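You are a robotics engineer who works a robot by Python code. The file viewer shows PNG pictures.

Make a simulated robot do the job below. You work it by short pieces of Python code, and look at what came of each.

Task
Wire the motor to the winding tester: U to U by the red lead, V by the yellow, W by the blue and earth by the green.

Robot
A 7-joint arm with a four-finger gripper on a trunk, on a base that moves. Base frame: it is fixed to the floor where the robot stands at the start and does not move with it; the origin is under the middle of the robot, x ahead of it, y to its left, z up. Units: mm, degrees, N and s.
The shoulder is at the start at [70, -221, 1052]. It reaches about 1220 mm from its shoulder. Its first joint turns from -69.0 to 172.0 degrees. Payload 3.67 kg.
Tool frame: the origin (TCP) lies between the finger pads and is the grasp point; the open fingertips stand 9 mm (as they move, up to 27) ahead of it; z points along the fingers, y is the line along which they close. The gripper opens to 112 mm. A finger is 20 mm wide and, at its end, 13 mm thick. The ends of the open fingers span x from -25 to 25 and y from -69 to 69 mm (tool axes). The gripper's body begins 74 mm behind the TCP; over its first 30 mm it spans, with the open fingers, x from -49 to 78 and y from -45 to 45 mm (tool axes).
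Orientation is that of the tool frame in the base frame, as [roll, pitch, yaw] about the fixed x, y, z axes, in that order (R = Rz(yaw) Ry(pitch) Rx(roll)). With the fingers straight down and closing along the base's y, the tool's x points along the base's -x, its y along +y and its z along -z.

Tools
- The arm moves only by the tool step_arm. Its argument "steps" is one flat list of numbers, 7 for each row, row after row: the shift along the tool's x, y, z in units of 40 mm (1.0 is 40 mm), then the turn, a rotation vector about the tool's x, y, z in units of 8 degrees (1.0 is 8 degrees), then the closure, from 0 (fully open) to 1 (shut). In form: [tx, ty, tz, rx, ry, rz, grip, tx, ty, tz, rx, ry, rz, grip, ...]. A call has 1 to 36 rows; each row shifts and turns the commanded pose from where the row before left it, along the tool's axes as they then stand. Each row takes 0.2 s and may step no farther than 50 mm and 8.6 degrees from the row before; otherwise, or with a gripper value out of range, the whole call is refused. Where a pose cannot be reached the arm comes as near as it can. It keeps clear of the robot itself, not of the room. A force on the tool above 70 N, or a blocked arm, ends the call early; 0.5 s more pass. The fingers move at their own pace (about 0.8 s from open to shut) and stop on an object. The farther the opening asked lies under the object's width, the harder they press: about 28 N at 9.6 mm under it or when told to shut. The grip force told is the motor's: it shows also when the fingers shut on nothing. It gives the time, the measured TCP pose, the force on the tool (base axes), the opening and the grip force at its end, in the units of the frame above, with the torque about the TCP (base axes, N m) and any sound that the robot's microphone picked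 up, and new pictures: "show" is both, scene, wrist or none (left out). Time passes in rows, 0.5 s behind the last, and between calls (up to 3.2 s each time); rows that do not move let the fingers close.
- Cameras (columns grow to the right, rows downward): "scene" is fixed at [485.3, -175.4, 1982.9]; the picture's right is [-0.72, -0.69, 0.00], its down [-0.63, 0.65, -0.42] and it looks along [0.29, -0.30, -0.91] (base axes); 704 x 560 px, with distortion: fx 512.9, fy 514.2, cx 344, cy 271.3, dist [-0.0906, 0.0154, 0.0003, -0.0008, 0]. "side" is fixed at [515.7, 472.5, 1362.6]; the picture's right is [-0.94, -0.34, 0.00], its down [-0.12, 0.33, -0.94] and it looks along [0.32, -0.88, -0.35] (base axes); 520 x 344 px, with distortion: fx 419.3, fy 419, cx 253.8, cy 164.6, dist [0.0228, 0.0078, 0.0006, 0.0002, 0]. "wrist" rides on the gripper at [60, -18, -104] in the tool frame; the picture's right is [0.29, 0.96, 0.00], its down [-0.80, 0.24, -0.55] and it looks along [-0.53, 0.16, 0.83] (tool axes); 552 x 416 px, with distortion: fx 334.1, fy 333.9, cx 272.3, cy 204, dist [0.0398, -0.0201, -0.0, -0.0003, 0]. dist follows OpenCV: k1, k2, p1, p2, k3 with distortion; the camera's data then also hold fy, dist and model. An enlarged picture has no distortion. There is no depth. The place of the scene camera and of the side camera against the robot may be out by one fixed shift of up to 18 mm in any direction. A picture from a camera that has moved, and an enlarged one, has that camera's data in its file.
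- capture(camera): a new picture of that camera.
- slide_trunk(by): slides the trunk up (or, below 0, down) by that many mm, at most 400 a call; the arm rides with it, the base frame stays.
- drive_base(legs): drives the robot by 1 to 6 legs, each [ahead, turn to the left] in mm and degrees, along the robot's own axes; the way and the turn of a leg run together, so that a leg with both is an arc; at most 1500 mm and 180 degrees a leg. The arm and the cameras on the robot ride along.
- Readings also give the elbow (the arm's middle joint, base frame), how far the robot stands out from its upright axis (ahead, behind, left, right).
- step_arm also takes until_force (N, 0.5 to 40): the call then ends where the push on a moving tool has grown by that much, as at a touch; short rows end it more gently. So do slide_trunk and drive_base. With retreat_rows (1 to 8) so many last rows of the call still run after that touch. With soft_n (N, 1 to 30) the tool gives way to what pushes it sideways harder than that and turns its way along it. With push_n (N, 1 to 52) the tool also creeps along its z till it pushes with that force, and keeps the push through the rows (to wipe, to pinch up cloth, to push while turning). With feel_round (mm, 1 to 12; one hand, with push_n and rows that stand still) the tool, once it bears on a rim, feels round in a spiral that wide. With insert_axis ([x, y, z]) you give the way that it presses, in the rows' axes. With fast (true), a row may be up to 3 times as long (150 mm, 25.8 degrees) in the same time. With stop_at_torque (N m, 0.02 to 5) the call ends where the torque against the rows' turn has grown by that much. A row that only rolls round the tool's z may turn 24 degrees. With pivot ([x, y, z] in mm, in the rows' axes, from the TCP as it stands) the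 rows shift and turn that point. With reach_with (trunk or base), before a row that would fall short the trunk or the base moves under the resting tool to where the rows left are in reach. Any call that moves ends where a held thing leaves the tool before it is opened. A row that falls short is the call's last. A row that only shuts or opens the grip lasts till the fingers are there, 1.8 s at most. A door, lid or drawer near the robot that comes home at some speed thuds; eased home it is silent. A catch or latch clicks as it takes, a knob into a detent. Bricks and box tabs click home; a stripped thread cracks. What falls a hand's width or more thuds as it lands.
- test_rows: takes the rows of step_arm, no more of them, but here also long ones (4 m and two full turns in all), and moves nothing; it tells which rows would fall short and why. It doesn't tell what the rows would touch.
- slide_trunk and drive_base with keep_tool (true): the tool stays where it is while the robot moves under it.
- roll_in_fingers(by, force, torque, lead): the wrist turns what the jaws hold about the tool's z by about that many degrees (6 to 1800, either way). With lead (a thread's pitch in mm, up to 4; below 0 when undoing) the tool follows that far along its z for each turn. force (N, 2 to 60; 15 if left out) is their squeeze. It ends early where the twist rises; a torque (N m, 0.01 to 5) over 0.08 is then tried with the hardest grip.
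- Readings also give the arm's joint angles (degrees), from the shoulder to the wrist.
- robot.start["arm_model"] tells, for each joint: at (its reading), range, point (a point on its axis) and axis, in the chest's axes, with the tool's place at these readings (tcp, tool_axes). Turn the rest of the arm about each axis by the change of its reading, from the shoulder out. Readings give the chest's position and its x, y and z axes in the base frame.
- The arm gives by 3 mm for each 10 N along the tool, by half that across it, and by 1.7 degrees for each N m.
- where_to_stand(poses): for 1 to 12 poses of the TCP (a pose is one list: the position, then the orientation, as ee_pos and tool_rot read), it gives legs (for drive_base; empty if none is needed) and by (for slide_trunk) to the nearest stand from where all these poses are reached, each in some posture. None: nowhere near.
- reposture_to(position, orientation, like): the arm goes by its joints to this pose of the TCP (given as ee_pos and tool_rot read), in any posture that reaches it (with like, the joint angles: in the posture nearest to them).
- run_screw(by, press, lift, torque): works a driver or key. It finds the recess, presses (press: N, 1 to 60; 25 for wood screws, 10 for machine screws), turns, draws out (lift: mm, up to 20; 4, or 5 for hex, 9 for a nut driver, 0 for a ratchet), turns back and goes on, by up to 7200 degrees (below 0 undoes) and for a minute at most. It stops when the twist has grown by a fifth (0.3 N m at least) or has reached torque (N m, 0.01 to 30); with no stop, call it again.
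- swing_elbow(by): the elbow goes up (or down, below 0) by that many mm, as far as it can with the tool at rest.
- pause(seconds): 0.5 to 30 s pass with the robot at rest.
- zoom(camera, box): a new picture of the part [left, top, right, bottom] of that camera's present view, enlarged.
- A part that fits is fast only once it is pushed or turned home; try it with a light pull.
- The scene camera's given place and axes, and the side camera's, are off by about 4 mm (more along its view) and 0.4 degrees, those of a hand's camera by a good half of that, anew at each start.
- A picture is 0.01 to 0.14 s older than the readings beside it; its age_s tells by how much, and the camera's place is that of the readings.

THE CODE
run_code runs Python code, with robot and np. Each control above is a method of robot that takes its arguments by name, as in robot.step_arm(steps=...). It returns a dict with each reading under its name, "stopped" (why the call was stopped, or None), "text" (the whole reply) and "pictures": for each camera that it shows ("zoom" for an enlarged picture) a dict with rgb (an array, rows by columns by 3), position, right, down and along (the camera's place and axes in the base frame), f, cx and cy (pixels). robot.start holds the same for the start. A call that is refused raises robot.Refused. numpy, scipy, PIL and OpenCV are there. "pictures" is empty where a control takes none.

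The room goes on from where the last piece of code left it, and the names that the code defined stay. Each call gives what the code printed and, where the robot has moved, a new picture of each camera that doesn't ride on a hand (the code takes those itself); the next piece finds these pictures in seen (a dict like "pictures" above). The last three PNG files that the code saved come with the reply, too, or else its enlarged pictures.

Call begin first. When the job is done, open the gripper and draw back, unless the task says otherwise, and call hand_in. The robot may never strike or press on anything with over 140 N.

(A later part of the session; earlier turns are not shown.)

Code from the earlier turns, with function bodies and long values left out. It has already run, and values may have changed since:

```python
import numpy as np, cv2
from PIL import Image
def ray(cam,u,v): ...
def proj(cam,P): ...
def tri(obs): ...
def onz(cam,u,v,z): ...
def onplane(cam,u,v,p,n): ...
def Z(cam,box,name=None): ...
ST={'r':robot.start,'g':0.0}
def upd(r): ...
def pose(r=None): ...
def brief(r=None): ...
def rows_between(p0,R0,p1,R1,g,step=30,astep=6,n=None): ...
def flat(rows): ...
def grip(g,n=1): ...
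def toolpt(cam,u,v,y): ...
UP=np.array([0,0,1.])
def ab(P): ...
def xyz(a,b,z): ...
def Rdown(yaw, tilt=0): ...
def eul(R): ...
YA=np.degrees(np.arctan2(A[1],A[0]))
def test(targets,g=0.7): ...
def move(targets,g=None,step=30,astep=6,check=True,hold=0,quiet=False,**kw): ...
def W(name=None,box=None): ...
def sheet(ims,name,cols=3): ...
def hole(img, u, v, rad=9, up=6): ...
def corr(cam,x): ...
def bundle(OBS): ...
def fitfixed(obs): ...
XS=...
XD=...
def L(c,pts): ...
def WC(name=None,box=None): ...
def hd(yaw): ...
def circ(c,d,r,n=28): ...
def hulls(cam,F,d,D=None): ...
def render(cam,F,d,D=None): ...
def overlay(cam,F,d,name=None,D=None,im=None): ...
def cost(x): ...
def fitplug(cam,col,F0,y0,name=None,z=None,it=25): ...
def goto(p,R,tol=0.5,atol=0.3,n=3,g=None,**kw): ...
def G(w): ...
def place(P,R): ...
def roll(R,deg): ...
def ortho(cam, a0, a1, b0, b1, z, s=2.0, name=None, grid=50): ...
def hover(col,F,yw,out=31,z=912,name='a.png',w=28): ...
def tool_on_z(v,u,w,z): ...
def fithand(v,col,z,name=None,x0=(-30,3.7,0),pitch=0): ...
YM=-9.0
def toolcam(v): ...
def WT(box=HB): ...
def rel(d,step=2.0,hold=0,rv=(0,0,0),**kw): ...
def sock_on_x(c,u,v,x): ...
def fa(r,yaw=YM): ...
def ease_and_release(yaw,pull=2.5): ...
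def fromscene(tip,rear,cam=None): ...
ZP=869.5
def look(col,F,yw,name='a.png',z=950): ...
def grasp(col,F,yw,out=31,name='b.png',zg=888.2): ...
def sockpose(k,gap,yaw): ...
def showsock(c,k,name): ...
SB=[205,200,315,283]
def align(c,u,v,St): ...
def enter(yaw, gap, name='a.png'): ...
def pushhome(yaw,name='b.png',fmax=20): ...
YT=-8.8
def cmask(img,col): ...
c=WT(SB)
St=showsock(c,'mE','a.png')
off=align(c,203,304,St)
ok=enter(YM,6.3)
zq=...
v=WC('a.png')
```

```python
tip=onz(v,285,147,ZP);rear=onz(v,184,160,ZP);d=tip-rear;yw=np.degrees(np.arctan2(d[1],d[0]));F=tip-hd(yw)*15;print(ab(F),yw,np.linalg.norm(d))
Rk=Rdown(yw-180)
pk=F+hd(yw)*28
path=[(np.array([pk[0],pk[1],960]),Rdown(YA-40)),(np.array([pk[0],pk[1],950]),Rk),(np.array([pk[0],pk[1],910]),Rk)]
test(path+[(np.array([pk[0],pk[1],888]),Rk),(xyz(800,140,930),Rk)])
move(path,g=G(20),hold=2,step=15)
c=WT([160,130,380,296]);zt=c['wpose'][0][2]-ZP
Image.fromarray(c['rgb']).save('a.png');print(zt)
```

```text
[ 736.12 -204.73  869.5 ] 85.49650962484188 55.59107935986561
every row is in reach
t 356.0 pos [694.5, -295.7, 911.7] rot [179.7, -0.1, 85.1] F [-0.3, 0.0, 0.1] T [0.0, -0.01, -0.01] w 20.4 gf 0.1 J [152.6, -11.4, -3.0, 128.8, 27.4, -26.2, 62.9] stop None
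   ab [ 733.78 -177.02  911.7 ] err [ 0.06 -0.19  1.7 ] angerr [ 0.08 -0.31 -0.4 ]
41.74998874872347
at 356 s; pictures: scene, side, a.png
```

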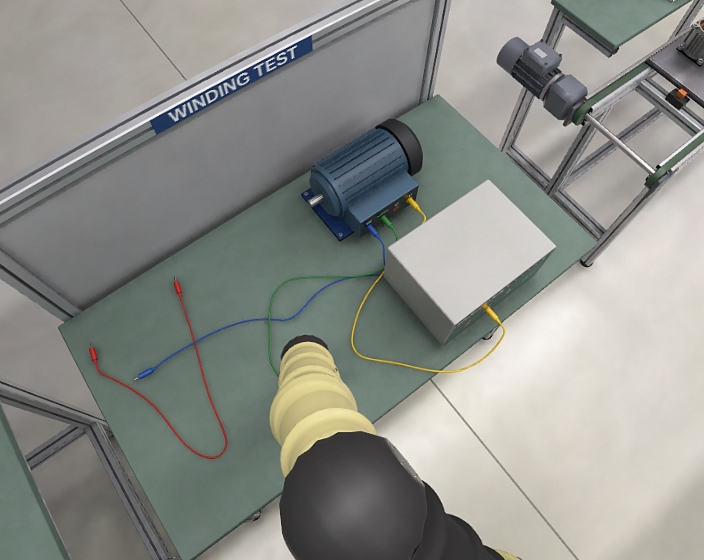

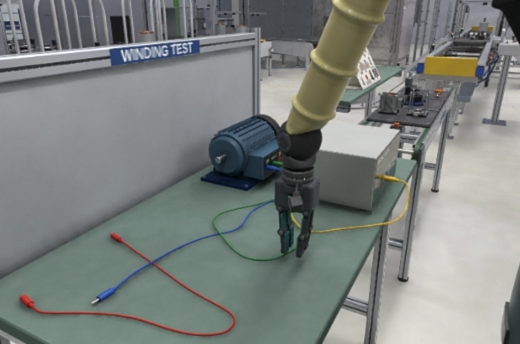

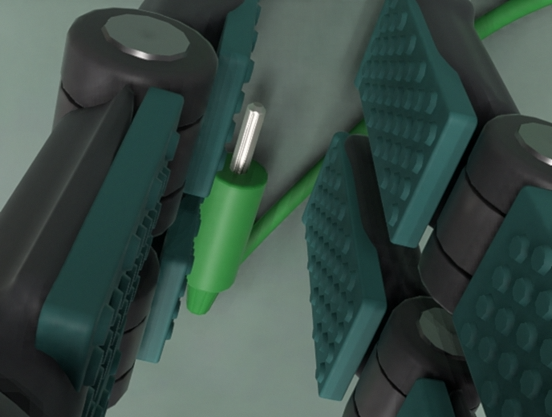

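```python
def tz(c,u,v,z): return onplane(c,u,v,np.array([0,0,z]),np.array([0,0,1.]))
tp=tz(c,257,106,zt);fr=tz(c,241,173,zt);rr=tz(c,198,311,zt);print(tp,fr,rr,tz(c,290,205,zt+3),tz(c,320,165,zt+4))
rel([fr[0]+28.5,0.5*(tp[1]+fr[1])-1.0,0],hold=1)
grip(G(11),2)
rel([0,0,13],step=4,hold=2)
c=WT([160,130,380,296]);zt=c['wpose'][0][2]-ZP;print(zt)
vs=Z('side',[270,220,330,270],'b.png')
Image.fromarray(c['rgb']).save('a.png')
```

```text
[-14.52  -1.33  41.75] [-30.7   -0.22  41.75] [-70.81   0.21  41.75] [-37.57  12.56  44.75] [-26.45  15.83  45.75]
ab [ 730.49 -178.58  910.2 ] F(a,b,z) [-0.41 -0.58  0.7 ] T [-0.03, -0.03, -0.03] w 20.4 stop None {}
ab [ 730.56 -178.98  897.8 ] F(a,b,z) [-0.13 -0.11 -0.16] T [0.02, 0.0, 0.01] w 11.1 stop None {}
27.993647910593836
at 359 s; pictures: scene, side, b.png, a.png
```

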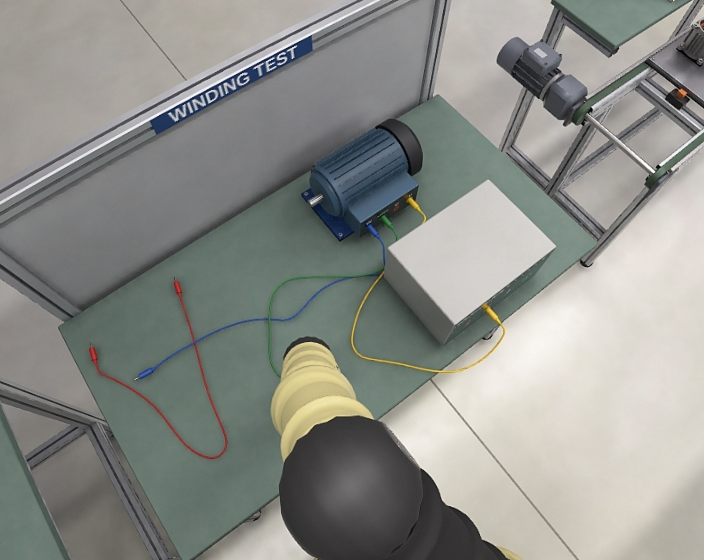

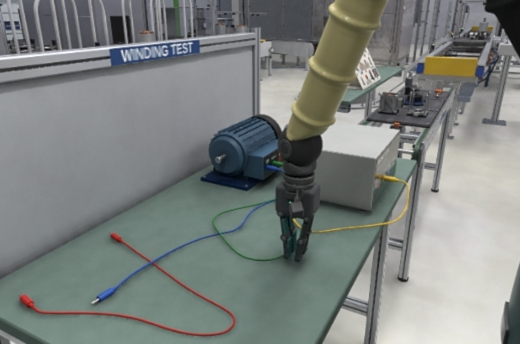

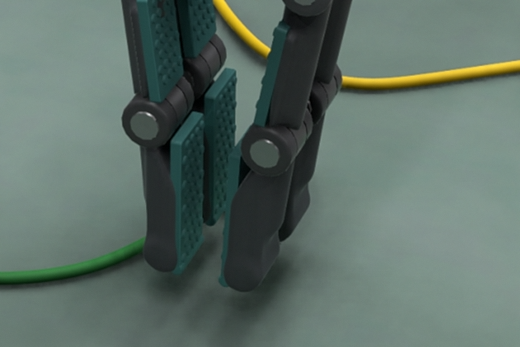

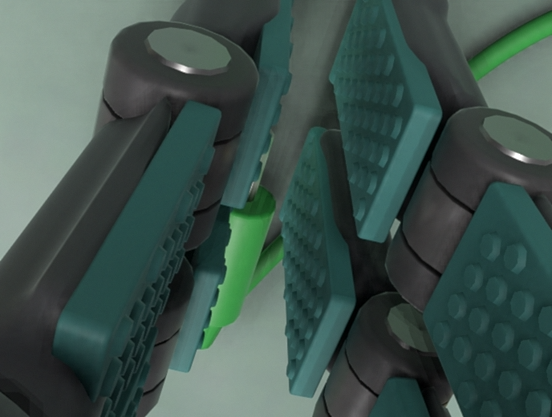

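```python
r=rel([0,0,10.5],step=1.5,until_force=3)
r=grip(1.0,3);brief()
c1=WT([160,130,380,296])
rel([0,0,-30],step=6,hold=2)
c2=WT([160,130,380,296]);sheet([c1,c2],'a.png',2)
vs=Z('side',[240,200,340,280],'b.png')
```

```text
ab [ 731.25 -178.25  888.1 ] F(a,b,z) [-0.69 -0.12  1.7 ] T [-0.03, 0.0, -0.05] w 11.1 stop stopped in row 7: the force on the tool changed by as much as was asked; the commanded pose now lies on the row's line, as far along as the tool got {}
t 362.1 pos [691.9, -296.7, 888.0] rot [179.7, -0.1, 85.1] F [-0.1, 0.2, 0.1] T [0.01, -0.01, 0.03] w 4.1 gf 24.8 J [150.0, -10.4, -2.8, 128.9, 27.8, -23.2, 62.3] stop None
ab [ 732.58 -177.73  917.2 ] F(a,b,z) [-0.44  0.45 -0.27] T [-0.01, -0.02, 0.0] w 4.1 stop None {}
at 364 s; pictures: scene, side, a.png, b.png
```

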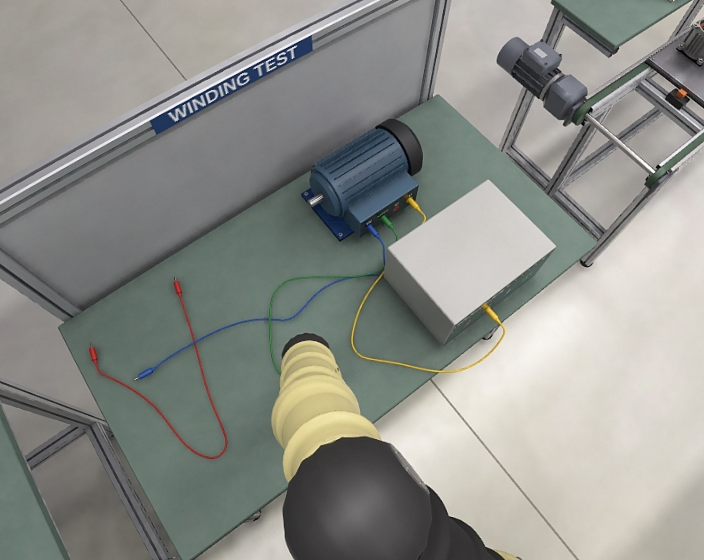

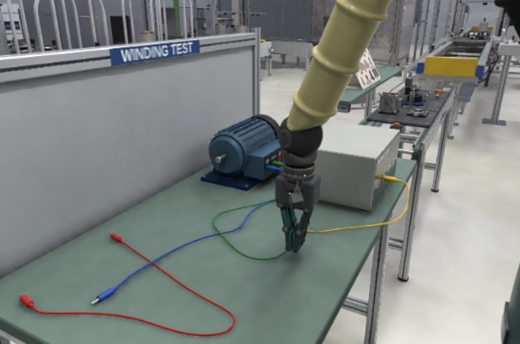

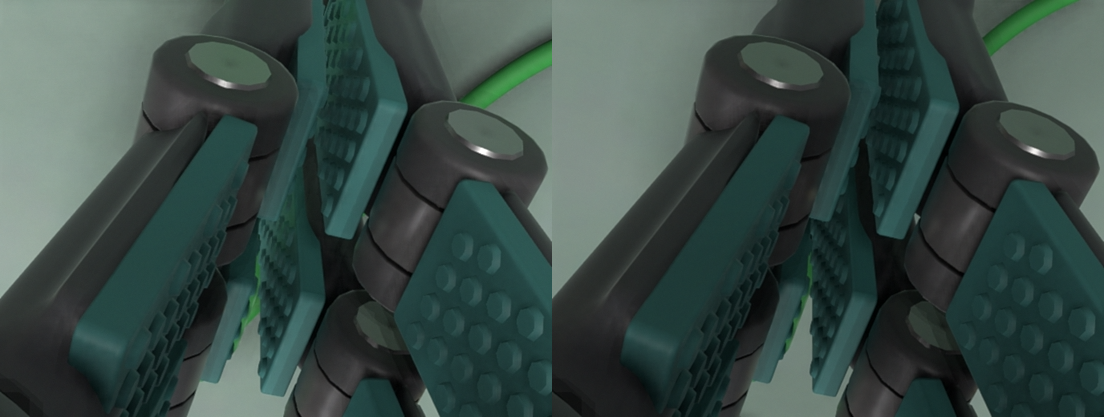

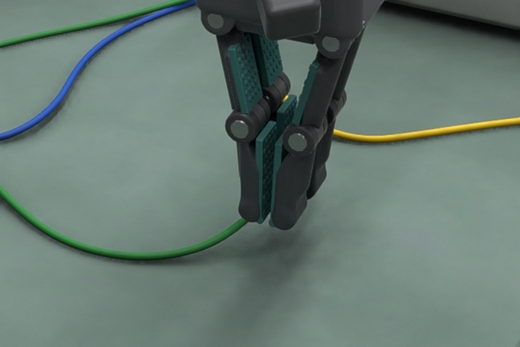

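```python
Rk2=Rdown(yw-180+50)
move([(xyz(740,-130,950),Rk2),(xyz(770,0,960),Rk2)],step=12,hold=2)
vs=Z('side',[150,190,330,325],'a.png')
```

```text
t 368.3 pos [758.7, -127.9, 961.4] rot [179.8, -0.3, 135.4] F [0.5, 0.3, -0.3] T [0.02, -0.02, 0.01] w 4.1 gf 24.8 J [155.1, -12.2, 16.6, 118.1, 6.8, -34.9, 49.8] stop None
   ab [769.4   -0.92 961.4 ] err [-0.74 -0.81  1.4 ] angerr [ 0.35  0.07 -0.1 ]
at 368 s; pictures: scene, side, a.png
```

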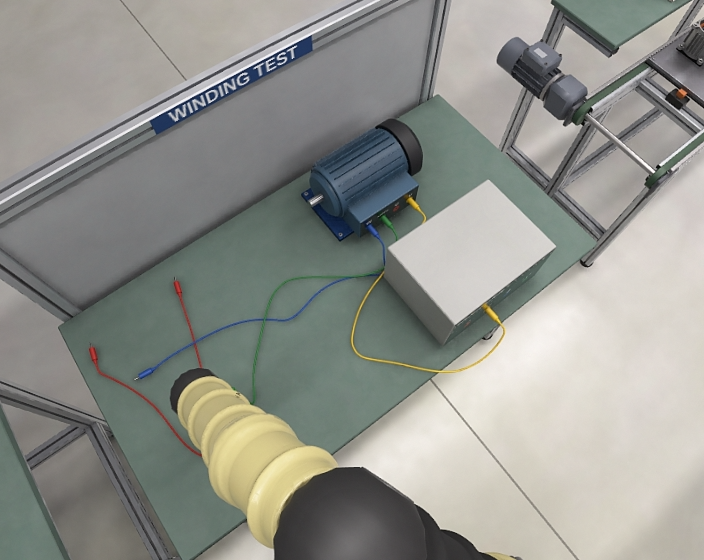

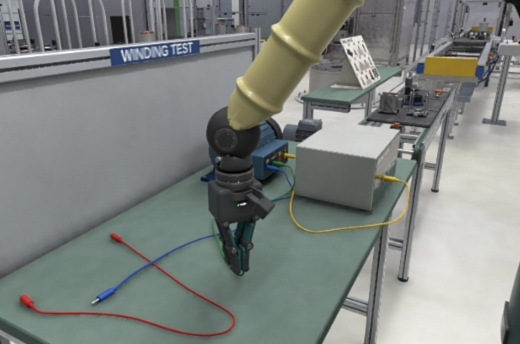

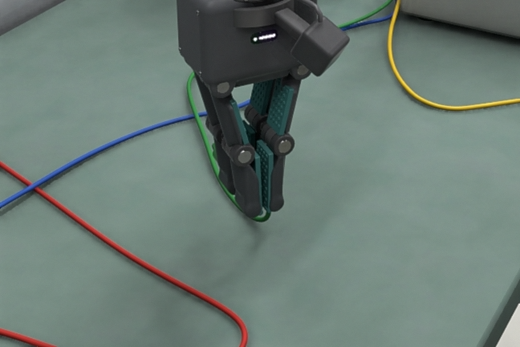

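```python
Rk3=Rdown(yw-180+85)
path=[(xyz(800,0,1060),Rk2),(xyz(830,10,1120),Rk3)]
move(path,step=10,hold=2,until_force=3)
P=pose()[0];uv=proj(corr(seen['side'],XD),P)[0];print(uv)
vs=Z('side',[int(uv[0]-60),int(uv[1]-20),int(uv[0]+45),int(uv[1]+60)],'a.png')
```

```text
t 375.8 pos [819.8, -125.0, 1119.8] rot [-179.6, -0.1, 170.5] F [0.0, 0.4, -0.4] T [0.0, 0.02, 0.02] w 4.1 gf 24.4 J [157.8, -0.8, 24.3, 103.8, -10.4, -56.2, 28.7] stop None
   ab [ 829.19   12.02 1119.8 ] err [-0.47  2.13 -0.2 ] angerr [-0.38  0.16  0.  ]
[201.69 166.01]
at 376 s; pictures: scene, side, a.png
```

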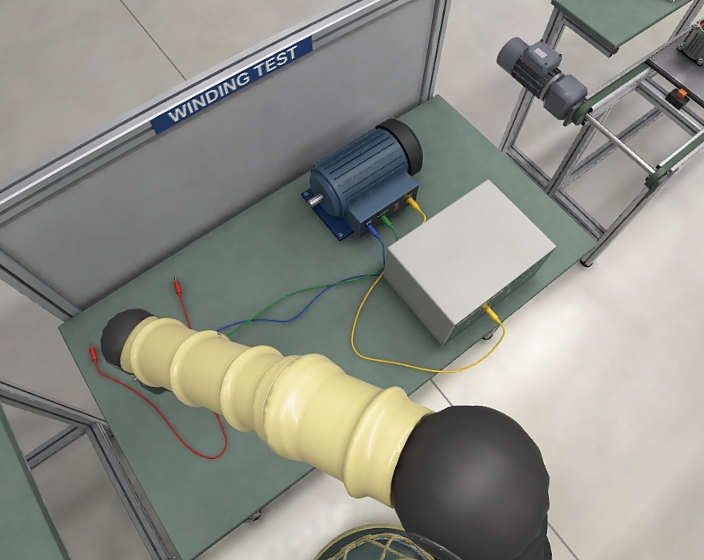

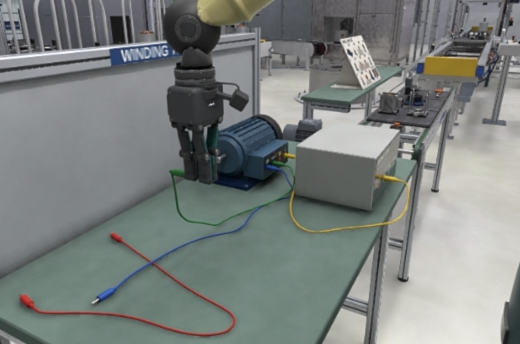

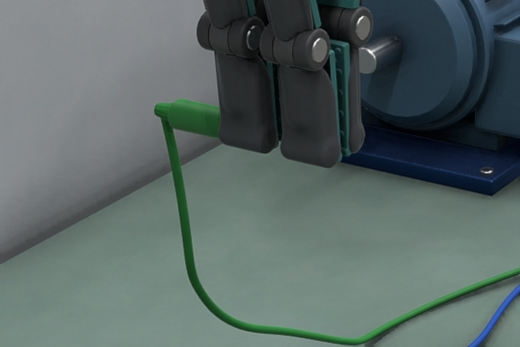

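```python
Rk4=Rdown(-75,-30);print(ab(-Rk4[:,0]))
path=[(xyz(850,40,1110),Rk4)]
test(path+[(xyz(850,220,1110),Rk4)],1.0)
move(path,step=10,hold=2)
def sidezoom(name,w=70,dz=0):
    P=pose()[0];uv=proj(corr(seen['side'],XD),P)[0]
    x0=int(np.clip(uv[0]-w,0,520-2*w));y0=int(np.clip(uv[1]-w*0.5+dz,0,344-1.4*w))
    return Z('side',[x0,y0,x0+2*w,y0+int(1.4*w)],name)
sidezoom('a.png')
move([(xyz(850,130,1110),Rk4)],step=4,until_force=2)
sidezoom('b.png',110);
```

```text
[ 0.36 -0.79 -0.5 ]
every row is in reach
t 378.6 pos [845.3, -101.4, 1110.5] rot [179.7, -29.9, 105.2] F [0.3, 1.5, -0.4] T [-0.03, -0.03, 0.02] w 4.1 gf 24.6 J [151.7, 1.3, 17.3, 99.3, 23.4, -60.8, 67.8] stop None
   ab [ 850.44   39.51 1110.5 ] err [ 0.36 -0.56  0.5 ] angerr [-0.03 -0.28  0.05]
t 383.6 pos [859.6, -11.9, 1109.3] rot [-179.9, -30.2, 105.0] F [0.1, 0.5, 0.0] T [-0.03, 0.02, 0.0] w 4.1 gf 25.2 J [150.0, -4.4, 21.9, 95.4, 26.8, -60.0, 72.2] stop None
   ab [ 849.78  130.14 1109.3 ] err [-0.2   0.17 -0.7 ] angerr [0.17 0.14 0.05]
at 384 s; pictures: scene, side, a.png, b.png
```

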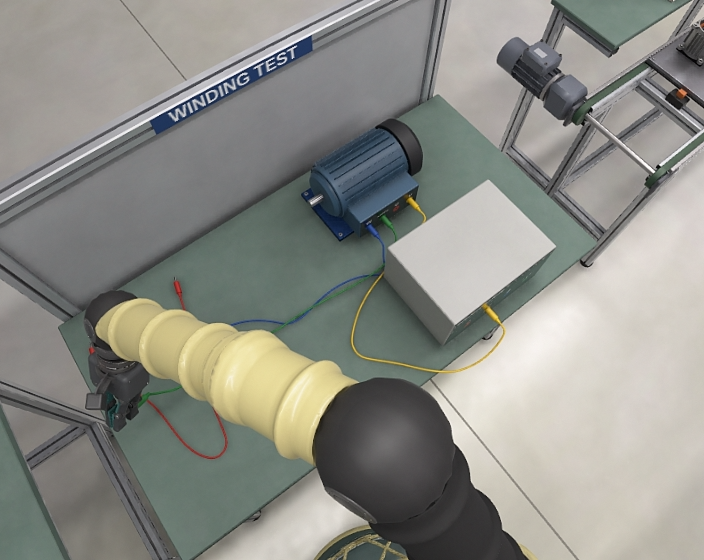

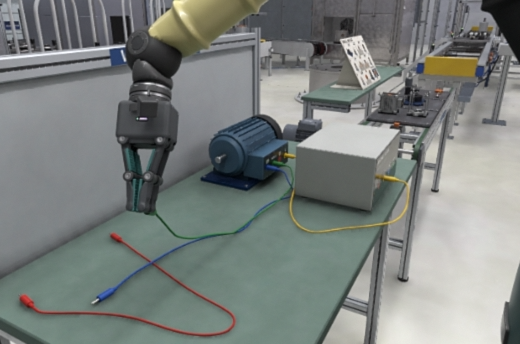

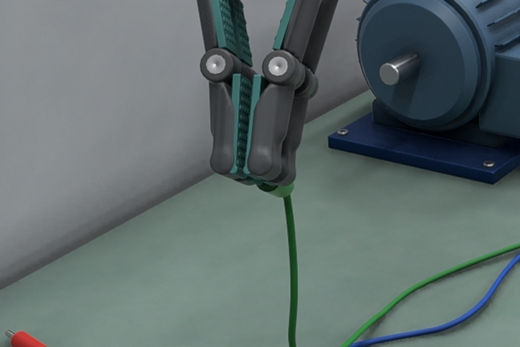

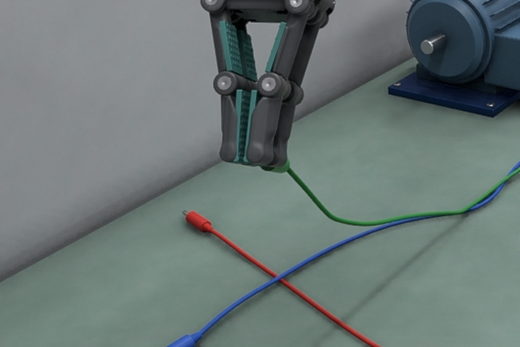

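```python
move([(xyz(850,175,1110),Rk4)],step=2,until_force=2)
r=upd(robot.pause(seconds=1));print(r['mean force'])
sidezoom('a.png',130)
move([(xyz(850,60,1100),Rk4),(xyz(840,0,1050),Rdown(-30))],step=12,hold=2)
sidezoom('b.png',70);
```

```text
t 388.7 pos [867.3, 30.0, 1109.9] rot [-179.7, -29.9, 104.9] F [-0.1, 0.2, -0.5] T [-0.03, -0.01, -0.01] w 4.1 gf 24.7 J [149.2, -7.5, 23.8, 92.7, 28.0, -59.8, 74.6] stop None
   ab [ 850.45  172.73 1109.9 ] err [ 0.07 -2.31 -0.1 ] angerr [-0.16  0.23  0.05]
[0.15, -0.22, -0.19]
t 394.1 pos [828.0, -137.8, 1050.5] rot [-179.9, 0.2, 150.0] F [0.4, -0.4, -0.7] T [-0.01, -0.02, -0.03] w 4.1 gf 24.5 J [155.2, -6.8, 18.0, 106.3, -2.5, -48.0, 41.3] stop None
   ab [ 839.39    0.75 1050.5 ] err [-0.48  0.84  0.5 ] angerr [-0.19 -0.12 -0.  ]
at 394 s; pictures: scene, side, a.png, b.png
```

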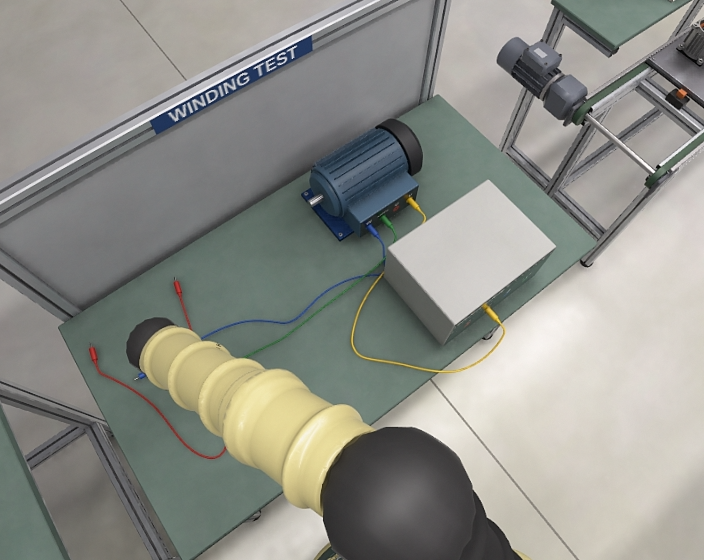

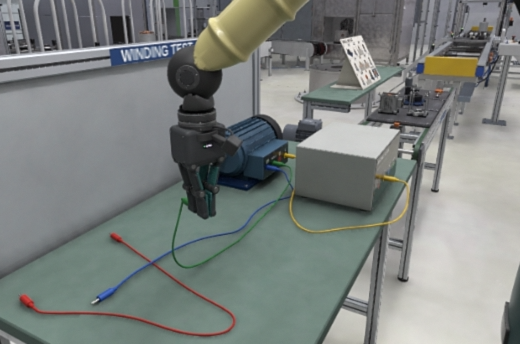

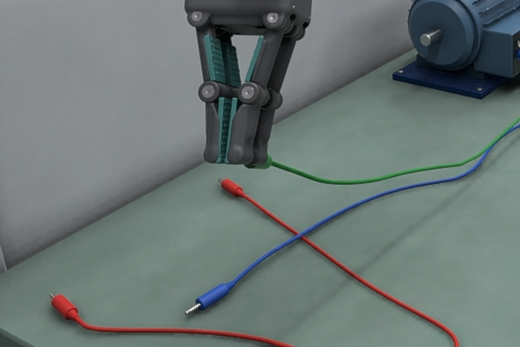

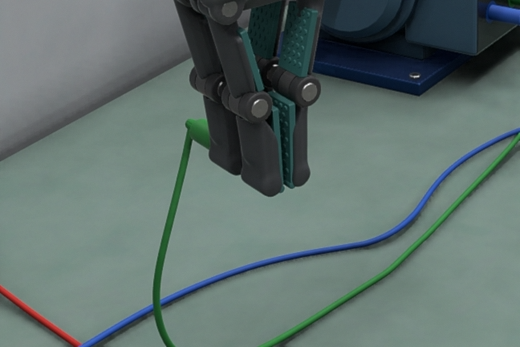

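```python
Rl=Rdown(YA-90,-30)
path=[(xyz(860,-100,1250),Rdown(YA-70,-20)),(xyz(900,-290,1400),Rl),(xyz(980,-330,1250),Rl),(xyz(930,-280,1120),Rl),(xyz(860,-220,1020),Rl),(xyz(835,-120,950),Rdown(YA-90,-20)),(xyz(830,-45,905),Rdown(YA-90,-5))]
test(path,1.0)
move(path,step=18,hold=2)
sidezoom('a.png',90);
```

```text
every row is in reach
t 408.5 pos [809.3, -180.9, 903.2] rot [180.0, -5.3, 80.5] F [0.3, -0.4, 0.8] T [0.02, -0.01, -0.02] w 4.1 gf 25.2 J [146.2, -13.7, 6.3, 113.2, 24.3, -32.4, 82.3] stop None
   ab [828.06 -44.85 903.2 ] err [-1.89  0.47 -1.8 ] angerr [ 0.3  -0.05  0.  ]
at 408 s; pictures: scene, side, a.png
```

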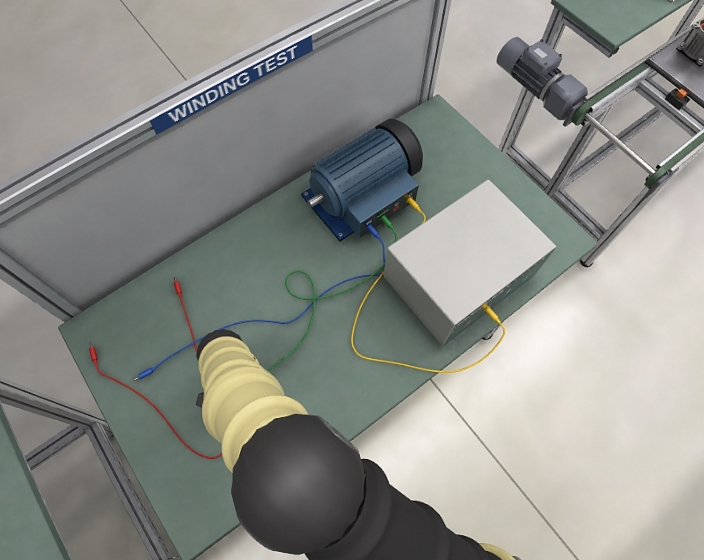

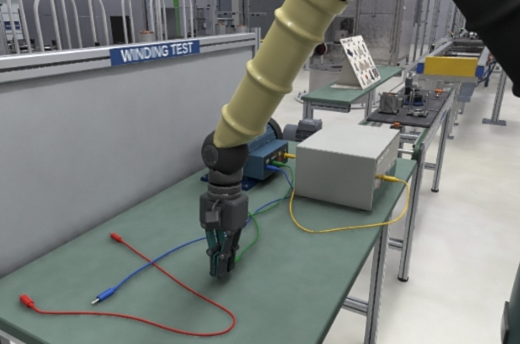

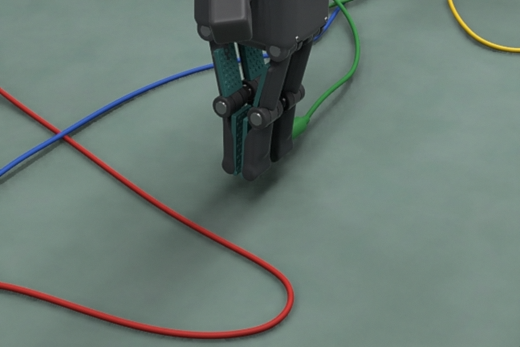

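```python
R=Rdown(YA-90)
move([(xyz(828,-30,895),R)],step=6,hold=1)
move([(xyz(828,-24,888.3),R)],step=2,until_force=3)
grip(G(16),2)
rel([0,0,-45],step=10,hold=2)
grip(G(60),2)
v=WC('a.png');sidezoom('b.png',90);
```

```text
t 410.5 pos [813.9, -167.3, 896.7] rot [-179.9, 0.0, 80.6] F [0.3, 0.5, -0.5] T [0.03, 0.01, -0.02] w 4.1 gf 24.7 J [143.6, -6.6, 15.3, 111.9, -7.2, -31.6, 112.3] stop None
   ab [830.35 -30.67 896.7 ] err [ 2.21 -1.05  1.7 ] angerr [0.02 0.1  0.1 ]
t 412.5 pos [811.5, -158.9, 888.7] rot [-179.9, 0.1, 80.6] F [0.1, -0.2, 0.9] T [-0.04, -0.01, 0.01] w 4.1 gf 25.0 J [143.1, -7.4, 15.5, 111.9, -6.8, -31.0, 112.6] stop stopped in row 6: the force on the tool changed by as much as was asked; the commanded pose now lies on the row's line, as far along as the tool got
   ab [826.6  -22.78 888.7 ] err [-1.18  1.43  0.4 ] angerr [-0.08  0.12  0.1 ]
ab [828.88 -23.11 932.3 ] F(a,b,z) [-0.32  0.24  0.46] T [0.01, -0.01, 0.01] w 16.1 stop None {}
at 416 s; pictures: scene, side, a.png, b.png
```

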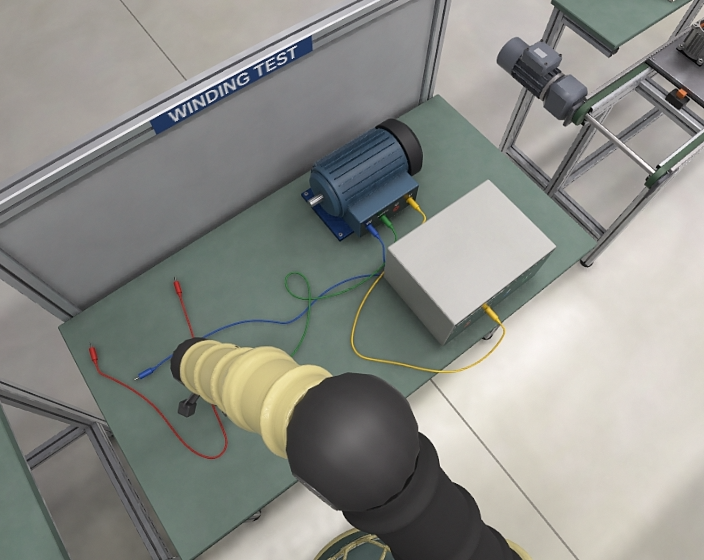

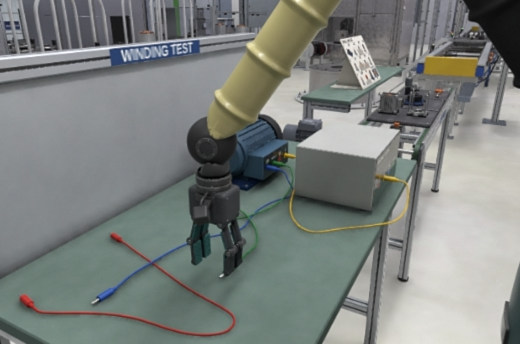

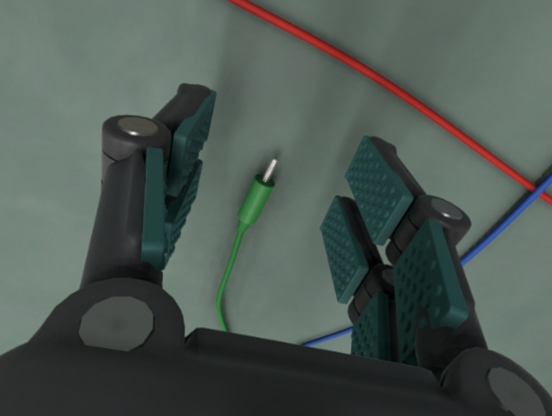

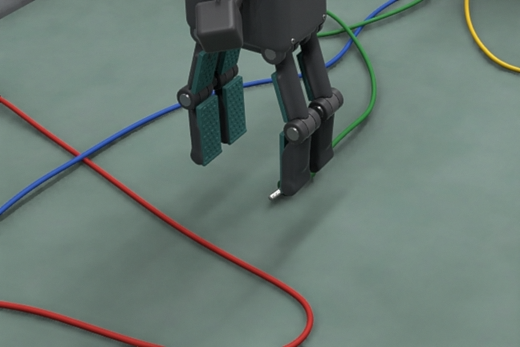

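```python
tip=onz(v,275,159,ZP);rear=onz(v,242,231,ZP);d=tip-rear;yw=np.degrees(np.arctan2(d[1],d[0]));F=tip-hd(yw)*15;print(ab(F),yw,np.linalg.norm(d))
pg=F-hd(yw)*45
path=[(xyz(850,-50,1000),Rdown(YA-40)),(xyz(850,-70,1000),Rdown(20)),(np.array([pg[0],pg[1],980]),Rdown(yw))]
test(path+[(np.array([pg[0],pg[1],888]),Rdown(yw))])
move(path,g=G(40))
F,yw=look('g',F,yw)
F,yw=hover('g',F,yw,name='b.png')
```

```text
[831.17 -56.64 869.5 ] 74.9237298524664 55.1840984346373
every row is in reach
t 422.4 pos [795.1, -236.6, 979.7] rot [-179.8, 0.4, -105.5] F [-0.5, 0.7, -0.9] T [0.0, 0.02, -0.01] w 40.0 gf 0.0 J [135.9, 30.6, 42.1, 114.1, -58.3, -59.8, -26.2] stop None
   ab [ 823.25 -102.13  979.7 ] err [-3.62 -0.11 -0.3 ] angerr [ 0.33 -0.3  -0.42]
plug g F ab [828.71 -53.47 869.5 ] yaw 73.5 misfit 0.039
plug g F ab [828.25 -52.5  869.5 ] yaw 73.6 misfit 0.034
at 425 s; pictures: scene, side, a.png, b.png
```

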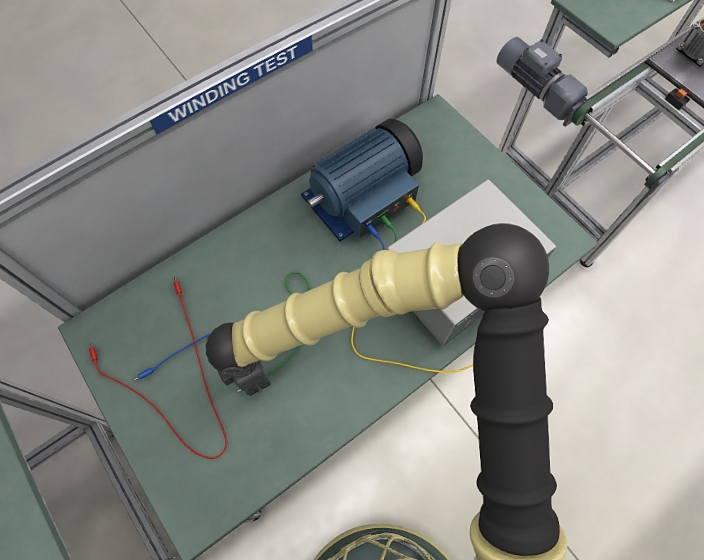

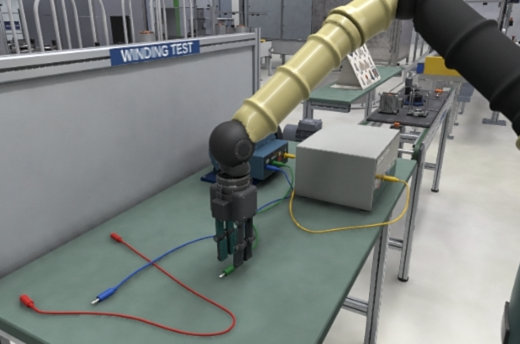

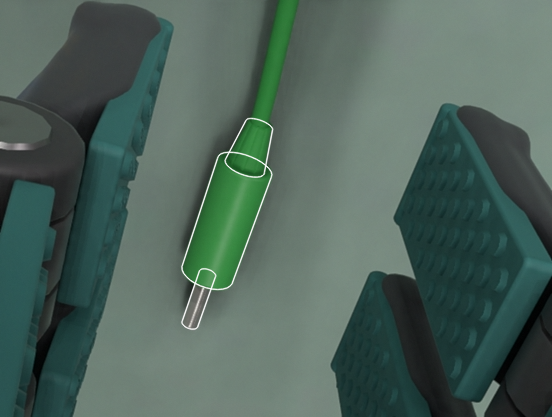

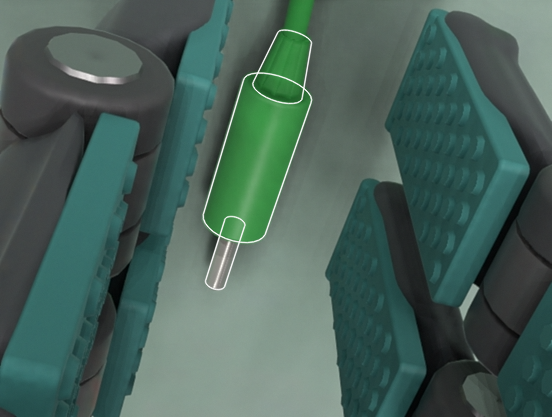

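```python
grasp('g',F,yw,out=32,name='a.png')
p,R=pose()
path=[(p+UP*60,R),(xyz(820,-70,1100),R),(xyz(800,-80,1260),Rdown(60)),(xyz(780,-100,1380),Rdown(50))]
test(path,1.0)
move(path,step=15,hold=2)
vs=Z('side',[150,60,410,290],'b.png')
```

```text
before closing: plug in tool [-30.51  -1.93  -0.03] 27.72088366293042
ab [826.47 -85.67 897.4 ] F(a,b,z) [ 0.99 -1.05  0.3 ] T [0.0, -0.01, 0.0] w 28.0 stop None {}
ab [826.62 -85.34 886.8 ] F(a,b,z) [-0.16 -0.84  0.1 ] T [0.01, 0.0, 0.01] w 27.7 stop None {}
t 429.1 pos [801.3, -221.1, 886.5] rot [179.7, 0.0, -106.4] F [-0.1, 0.6, -0.5] T [-0.01, -0.01, 0.0] w 12.9 gf 27.5 J [129.2, 26.5, 39.3, 114.1, -63.7, -52.2, -20.9] stop None
in hand [-33.01   0.79  18.5 ] yaw 0.17 misfit 455
every row is in reach
t 437.2 pos [750.2, -227.9, 1380.5] rot [-179.8, 0.0, -129.9] F [0.0, -0.7, -1.9] T [-0.01, -0.01, 0.0] w 12.9 gf 27.8 J [158.9, 28.2, 50.2, 93.6, -34.1, -93.0, -14.7] stop None
   ab [ 777.53 -100.96 1380.5 ] err [-2.6  -0.53  0.5 ] angerr [-0.13 -0.15  0.1 ]
at 437 s; pictures: scene, side, a.png, b.png
```

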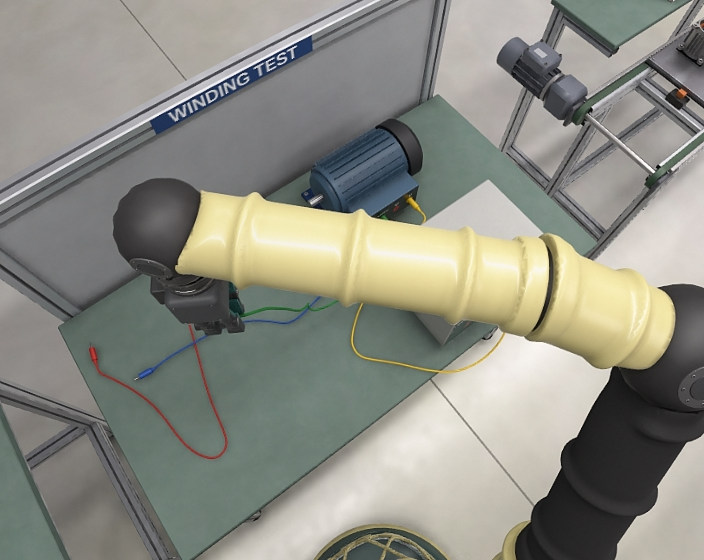

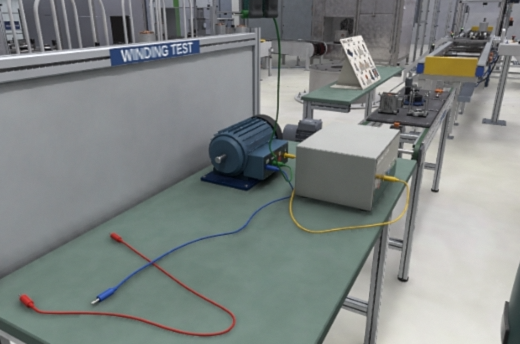

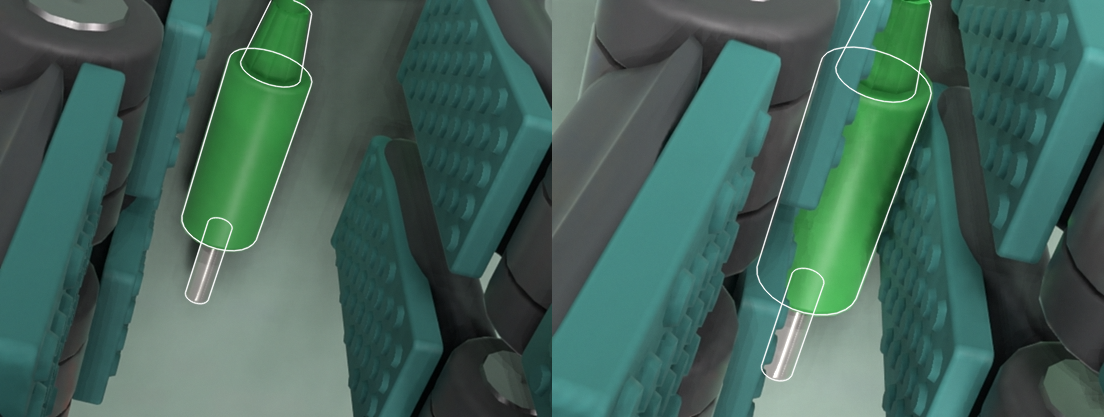

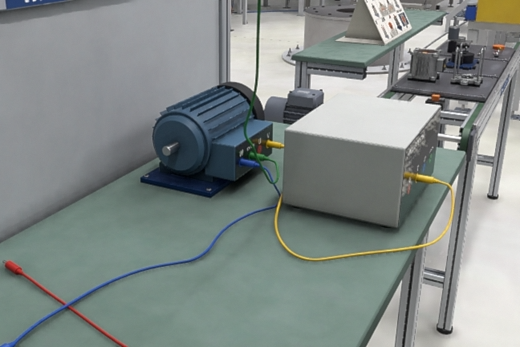

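```python
move([(xyz(790,-200,1330),Rdown(20))],step=15)
r=upd(robot.drive_base(legs=[[-100,0]]));brief();print(r['robot x, y, heading'],ab(pose()[0]))
SOFF=xyz(0.8,0,0.3)
p1,R1=sockpose('tE',20,YT);print(ab(p1))
path=[(xyz(630,-290,1180),Rdown(0)),(xyz(575,-400,1070),R1),(xyz(560,-520,1030),R1)]
path2=[(xyz(560,-640,1010),R1),(xyz(572,-704,990),R1),(p1,R1)]
test(path+path2,1.0)
move(path,step=15,hold=2)
vs=Z('side',[240,90,470,270],'a.png')
```

```text
t 439.3 pos [745.2, -326.9, 1327.5] rot [179.7, 0.1, -159.9] F [-0.6, -0.5, 0.0] T [0.03, 0.0, -0.03] w 12.9 gf 28.3 J [161.1, 35.2, 41.9, 98.7, -38.2, -90.1, 9.2] stop None
   ab [ 788.93 -199.42 1327.5 ] err [-0.96  0.74 -2.5 ] angerr [0.32 0.01 0.1 ]
t 441.0 pos [644.9, -309.3, 1329.4] rot [179.9, 0.0, -160.4] F [-0.1, 0.0, -0.2] T [-0.01, 0.01, 0.01] w 12.9 gf 27.8 J [161.2, 35.0, 41.7, 98.6, -38.2, -90.1, 9.6] stop None
[61.5, 9.6, -9.7] [ 687.1  -198.62 1329.4 ]
[ 577.58 -705.55  943.15]
every row is in reach
t 448.6 pos [468.2, -605.4, 1029.5] rot [-179.8, 0.1, 171.1] F [-0.1, -1.0, -0.1] T [0.0, 0.01, -0.02] w 12.9 gf 27.8 J [154.4, 93.7, 44.7, 122.2, -82.7, -107.9, 30.5] stop None
   ab [ 561.7  -519.82 1029.5 ] err [ 1.7 -0.1 -0.5] angerr [-0.21 -0.07 -0.1 ]
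at 449 s; pictures: scene, side, a.png
```

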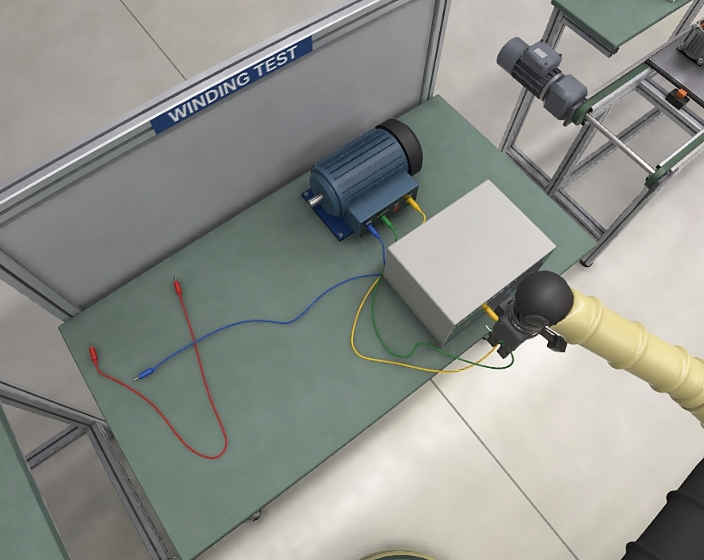

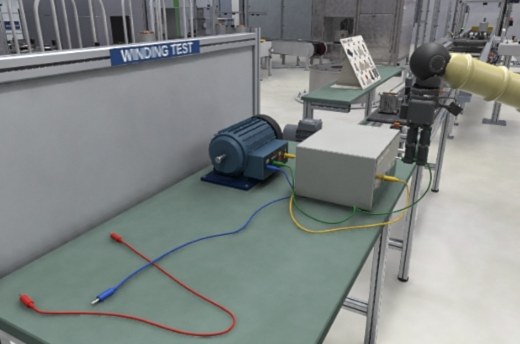

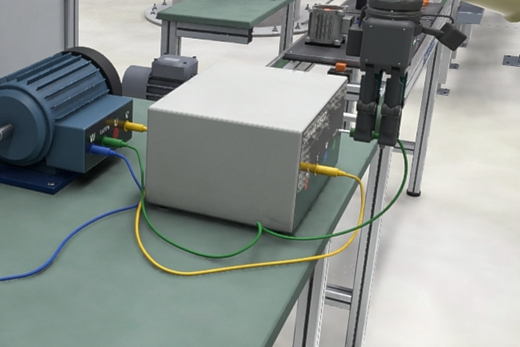

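```python
print(ST['r']['elbow'])
r=upd(robot.swing_elbow(by=300));brief();print(r['elbow'])
test(path2,1.0)
move(path2,step=5,until_force=3,hold=2)
vs=Z('side',[260,100,470,260],'b.png')
c=WT([160,160,360,310]);St=showsock(c,'tE','a.png')
```

```text
[28.3, -739.5, 1099.5]
t 454.3 pos [468.2, -605.5, 1029.3] rot [-179.9, 0.1, 171.1] F [-0.7, 0.2, -0.2] T [-0.02, 0.03, -0.02] w 12.9 gf 28.0 J [148.6, 94.1, 48.7, 122.6, -83.7, -106.3, 30.2] stop None
[25.7, -737.7, 1113.2]
every row is in reach
t 466.3 pos [452.2, -792.5, 942.5] rot [-179.9, 0.1, 171.1] F [0.7, 0.2, -0.2] T [0.01, 0.03, 0.06] w 12.9 gf 28.1 J [138.7, 100.2, 53.0, 105.6, -95.1, -102.8, 6.9] stop None
   ab [ 576.8 -707.   942.5] err [-1.01 -1.3  -0.65] angerr [-0.11 -0.08 -0.1 ]
socket in tool [-68.78   1.87  18.08] px [217.78 339.77] minus pin tip [-20.77   1.04  -0.42] pin px [239.52 259.09]
at 466 s; pictures: scene, side, b.png, a.png
```

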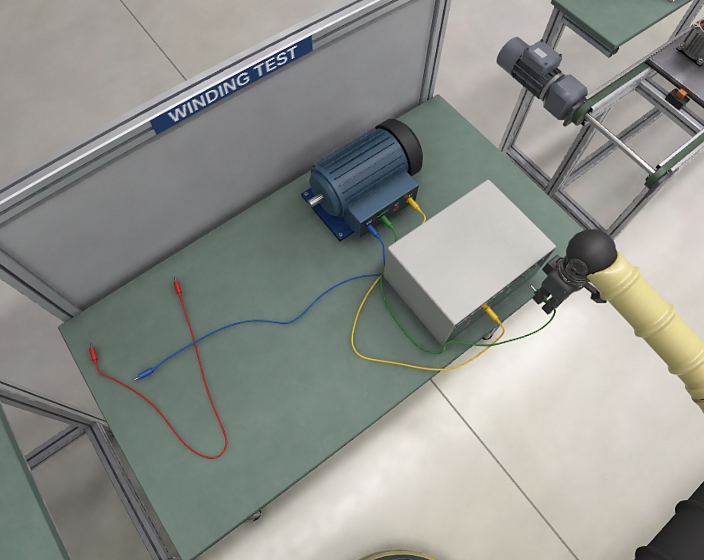

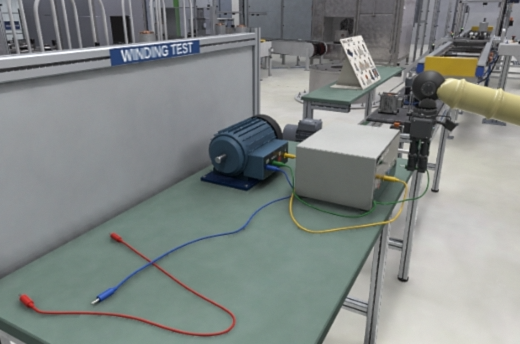

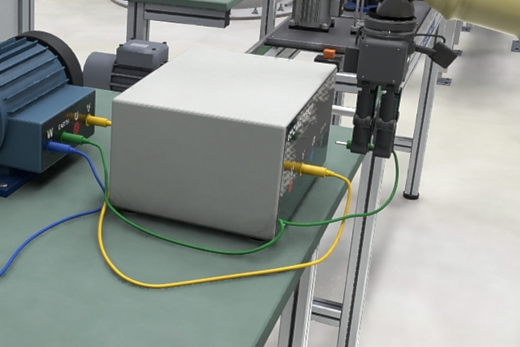

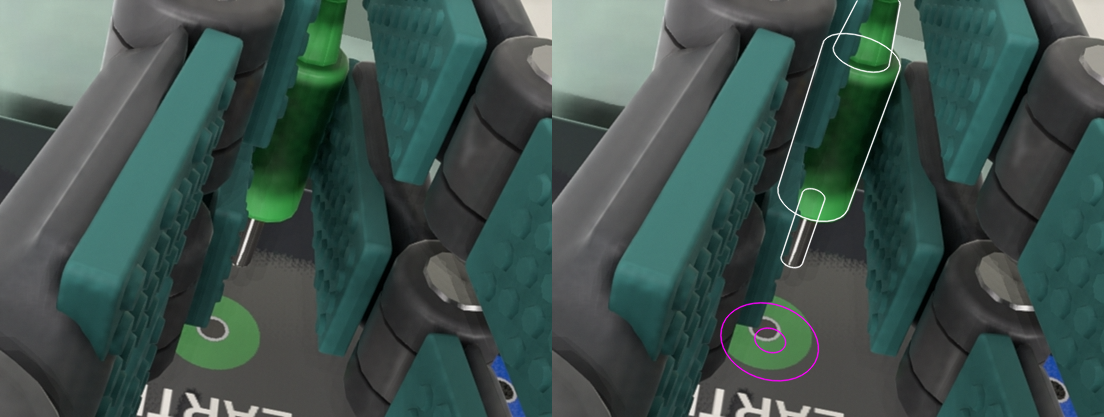

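```python
r=rel([-13,0,0.8],step=2,until_force=3,hold=2)
vs=Z('side',[372,140,432,185],'b.png')
c=WT(SB);St=showsock(c,'tE','a.png')
```

```text
ab [ 589.97 -705.1   941.1 ] F(a,b,z) [ 0.14  0.23 -0.73] T [0.01, 0.0, 0.0] w 12.9 stop None {}
socket in tool [-55.02   0.77  16.62] px [191.33 329.82] minus pin tip [-7.   -0.07 -1.88] pin px [210.52 266.98]
at 469 s; pictures: scene, side, b.png, a.png
```

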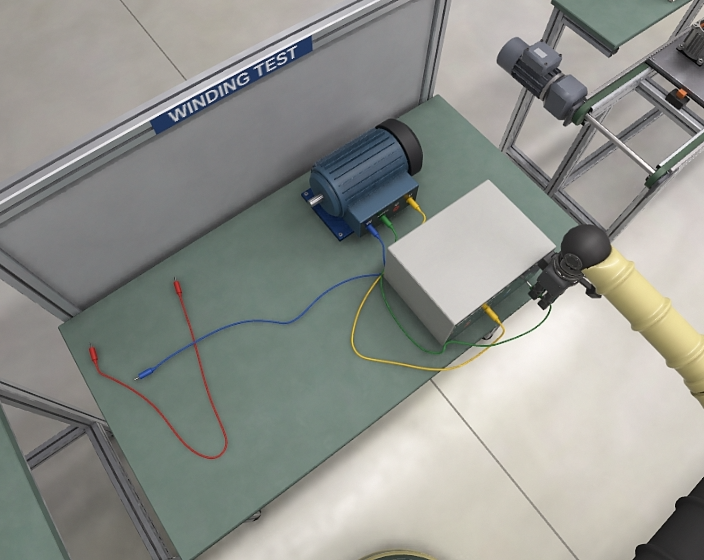

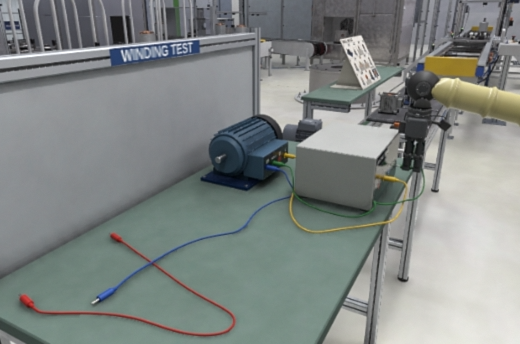

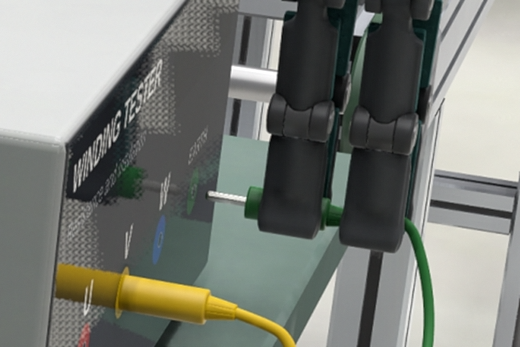

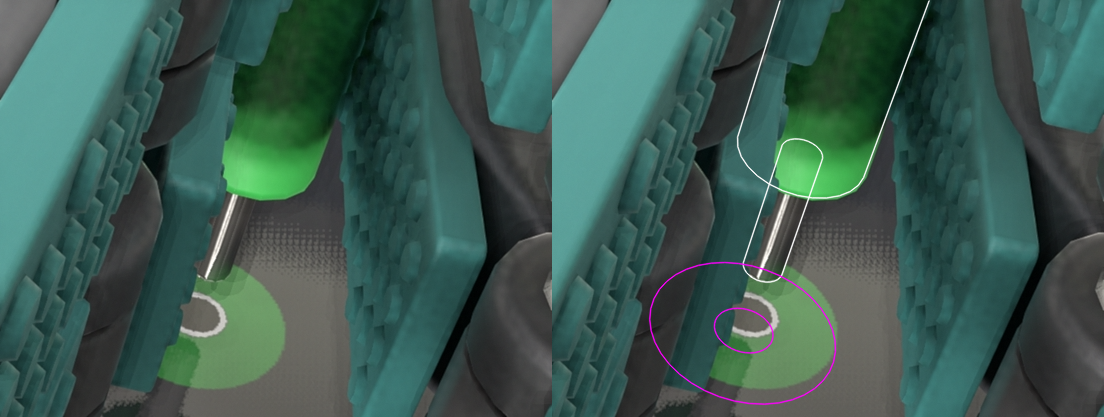

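```python
St[0]=ST['Ft'][0]-15-6.3
off=align(c,196,315,St)
rel([0,off[1],off[2]*0.7],hold=1)
ok=enter(YT,6.0);print(ok)
```

```text
offset [-6.3   0.13 -0.42]
ab [ 589.85 -705.02  941.1 ] F(a,b,z) [-0.18 -0.13 -0.7 ] T [-0.04, 0.01, 0.02] w 12.9 stop None {}
ab [ 593.3  -705.05  942.1 ] F(a,b,z) [-0.04  0.06 -0.66] T [0.04, 0.0, 0.02] w 12.9 stop None {}
ab [ 595.82 -704.93  941.7 ] F(a,b,z) [-0.23 -0.09 -0.28] T [-0.01, 0.01, -0.03] w 12.9 stop None {}
ab [ 598.23 -704.83  942.1 ] F(a,b,z) [ 0.29 -0.04  0.13] T [0.01, 0.01, -0.01] w 12.9 stop None {}
ab [ 598.63 -705.37  942.3 ] F(a,b,z) [-0.2  -0.24  0.16] T [0.0, 0.0, 0.0] w 12.9 stop None {}
True
at 473 s; pictures: scene, side, a.png
```

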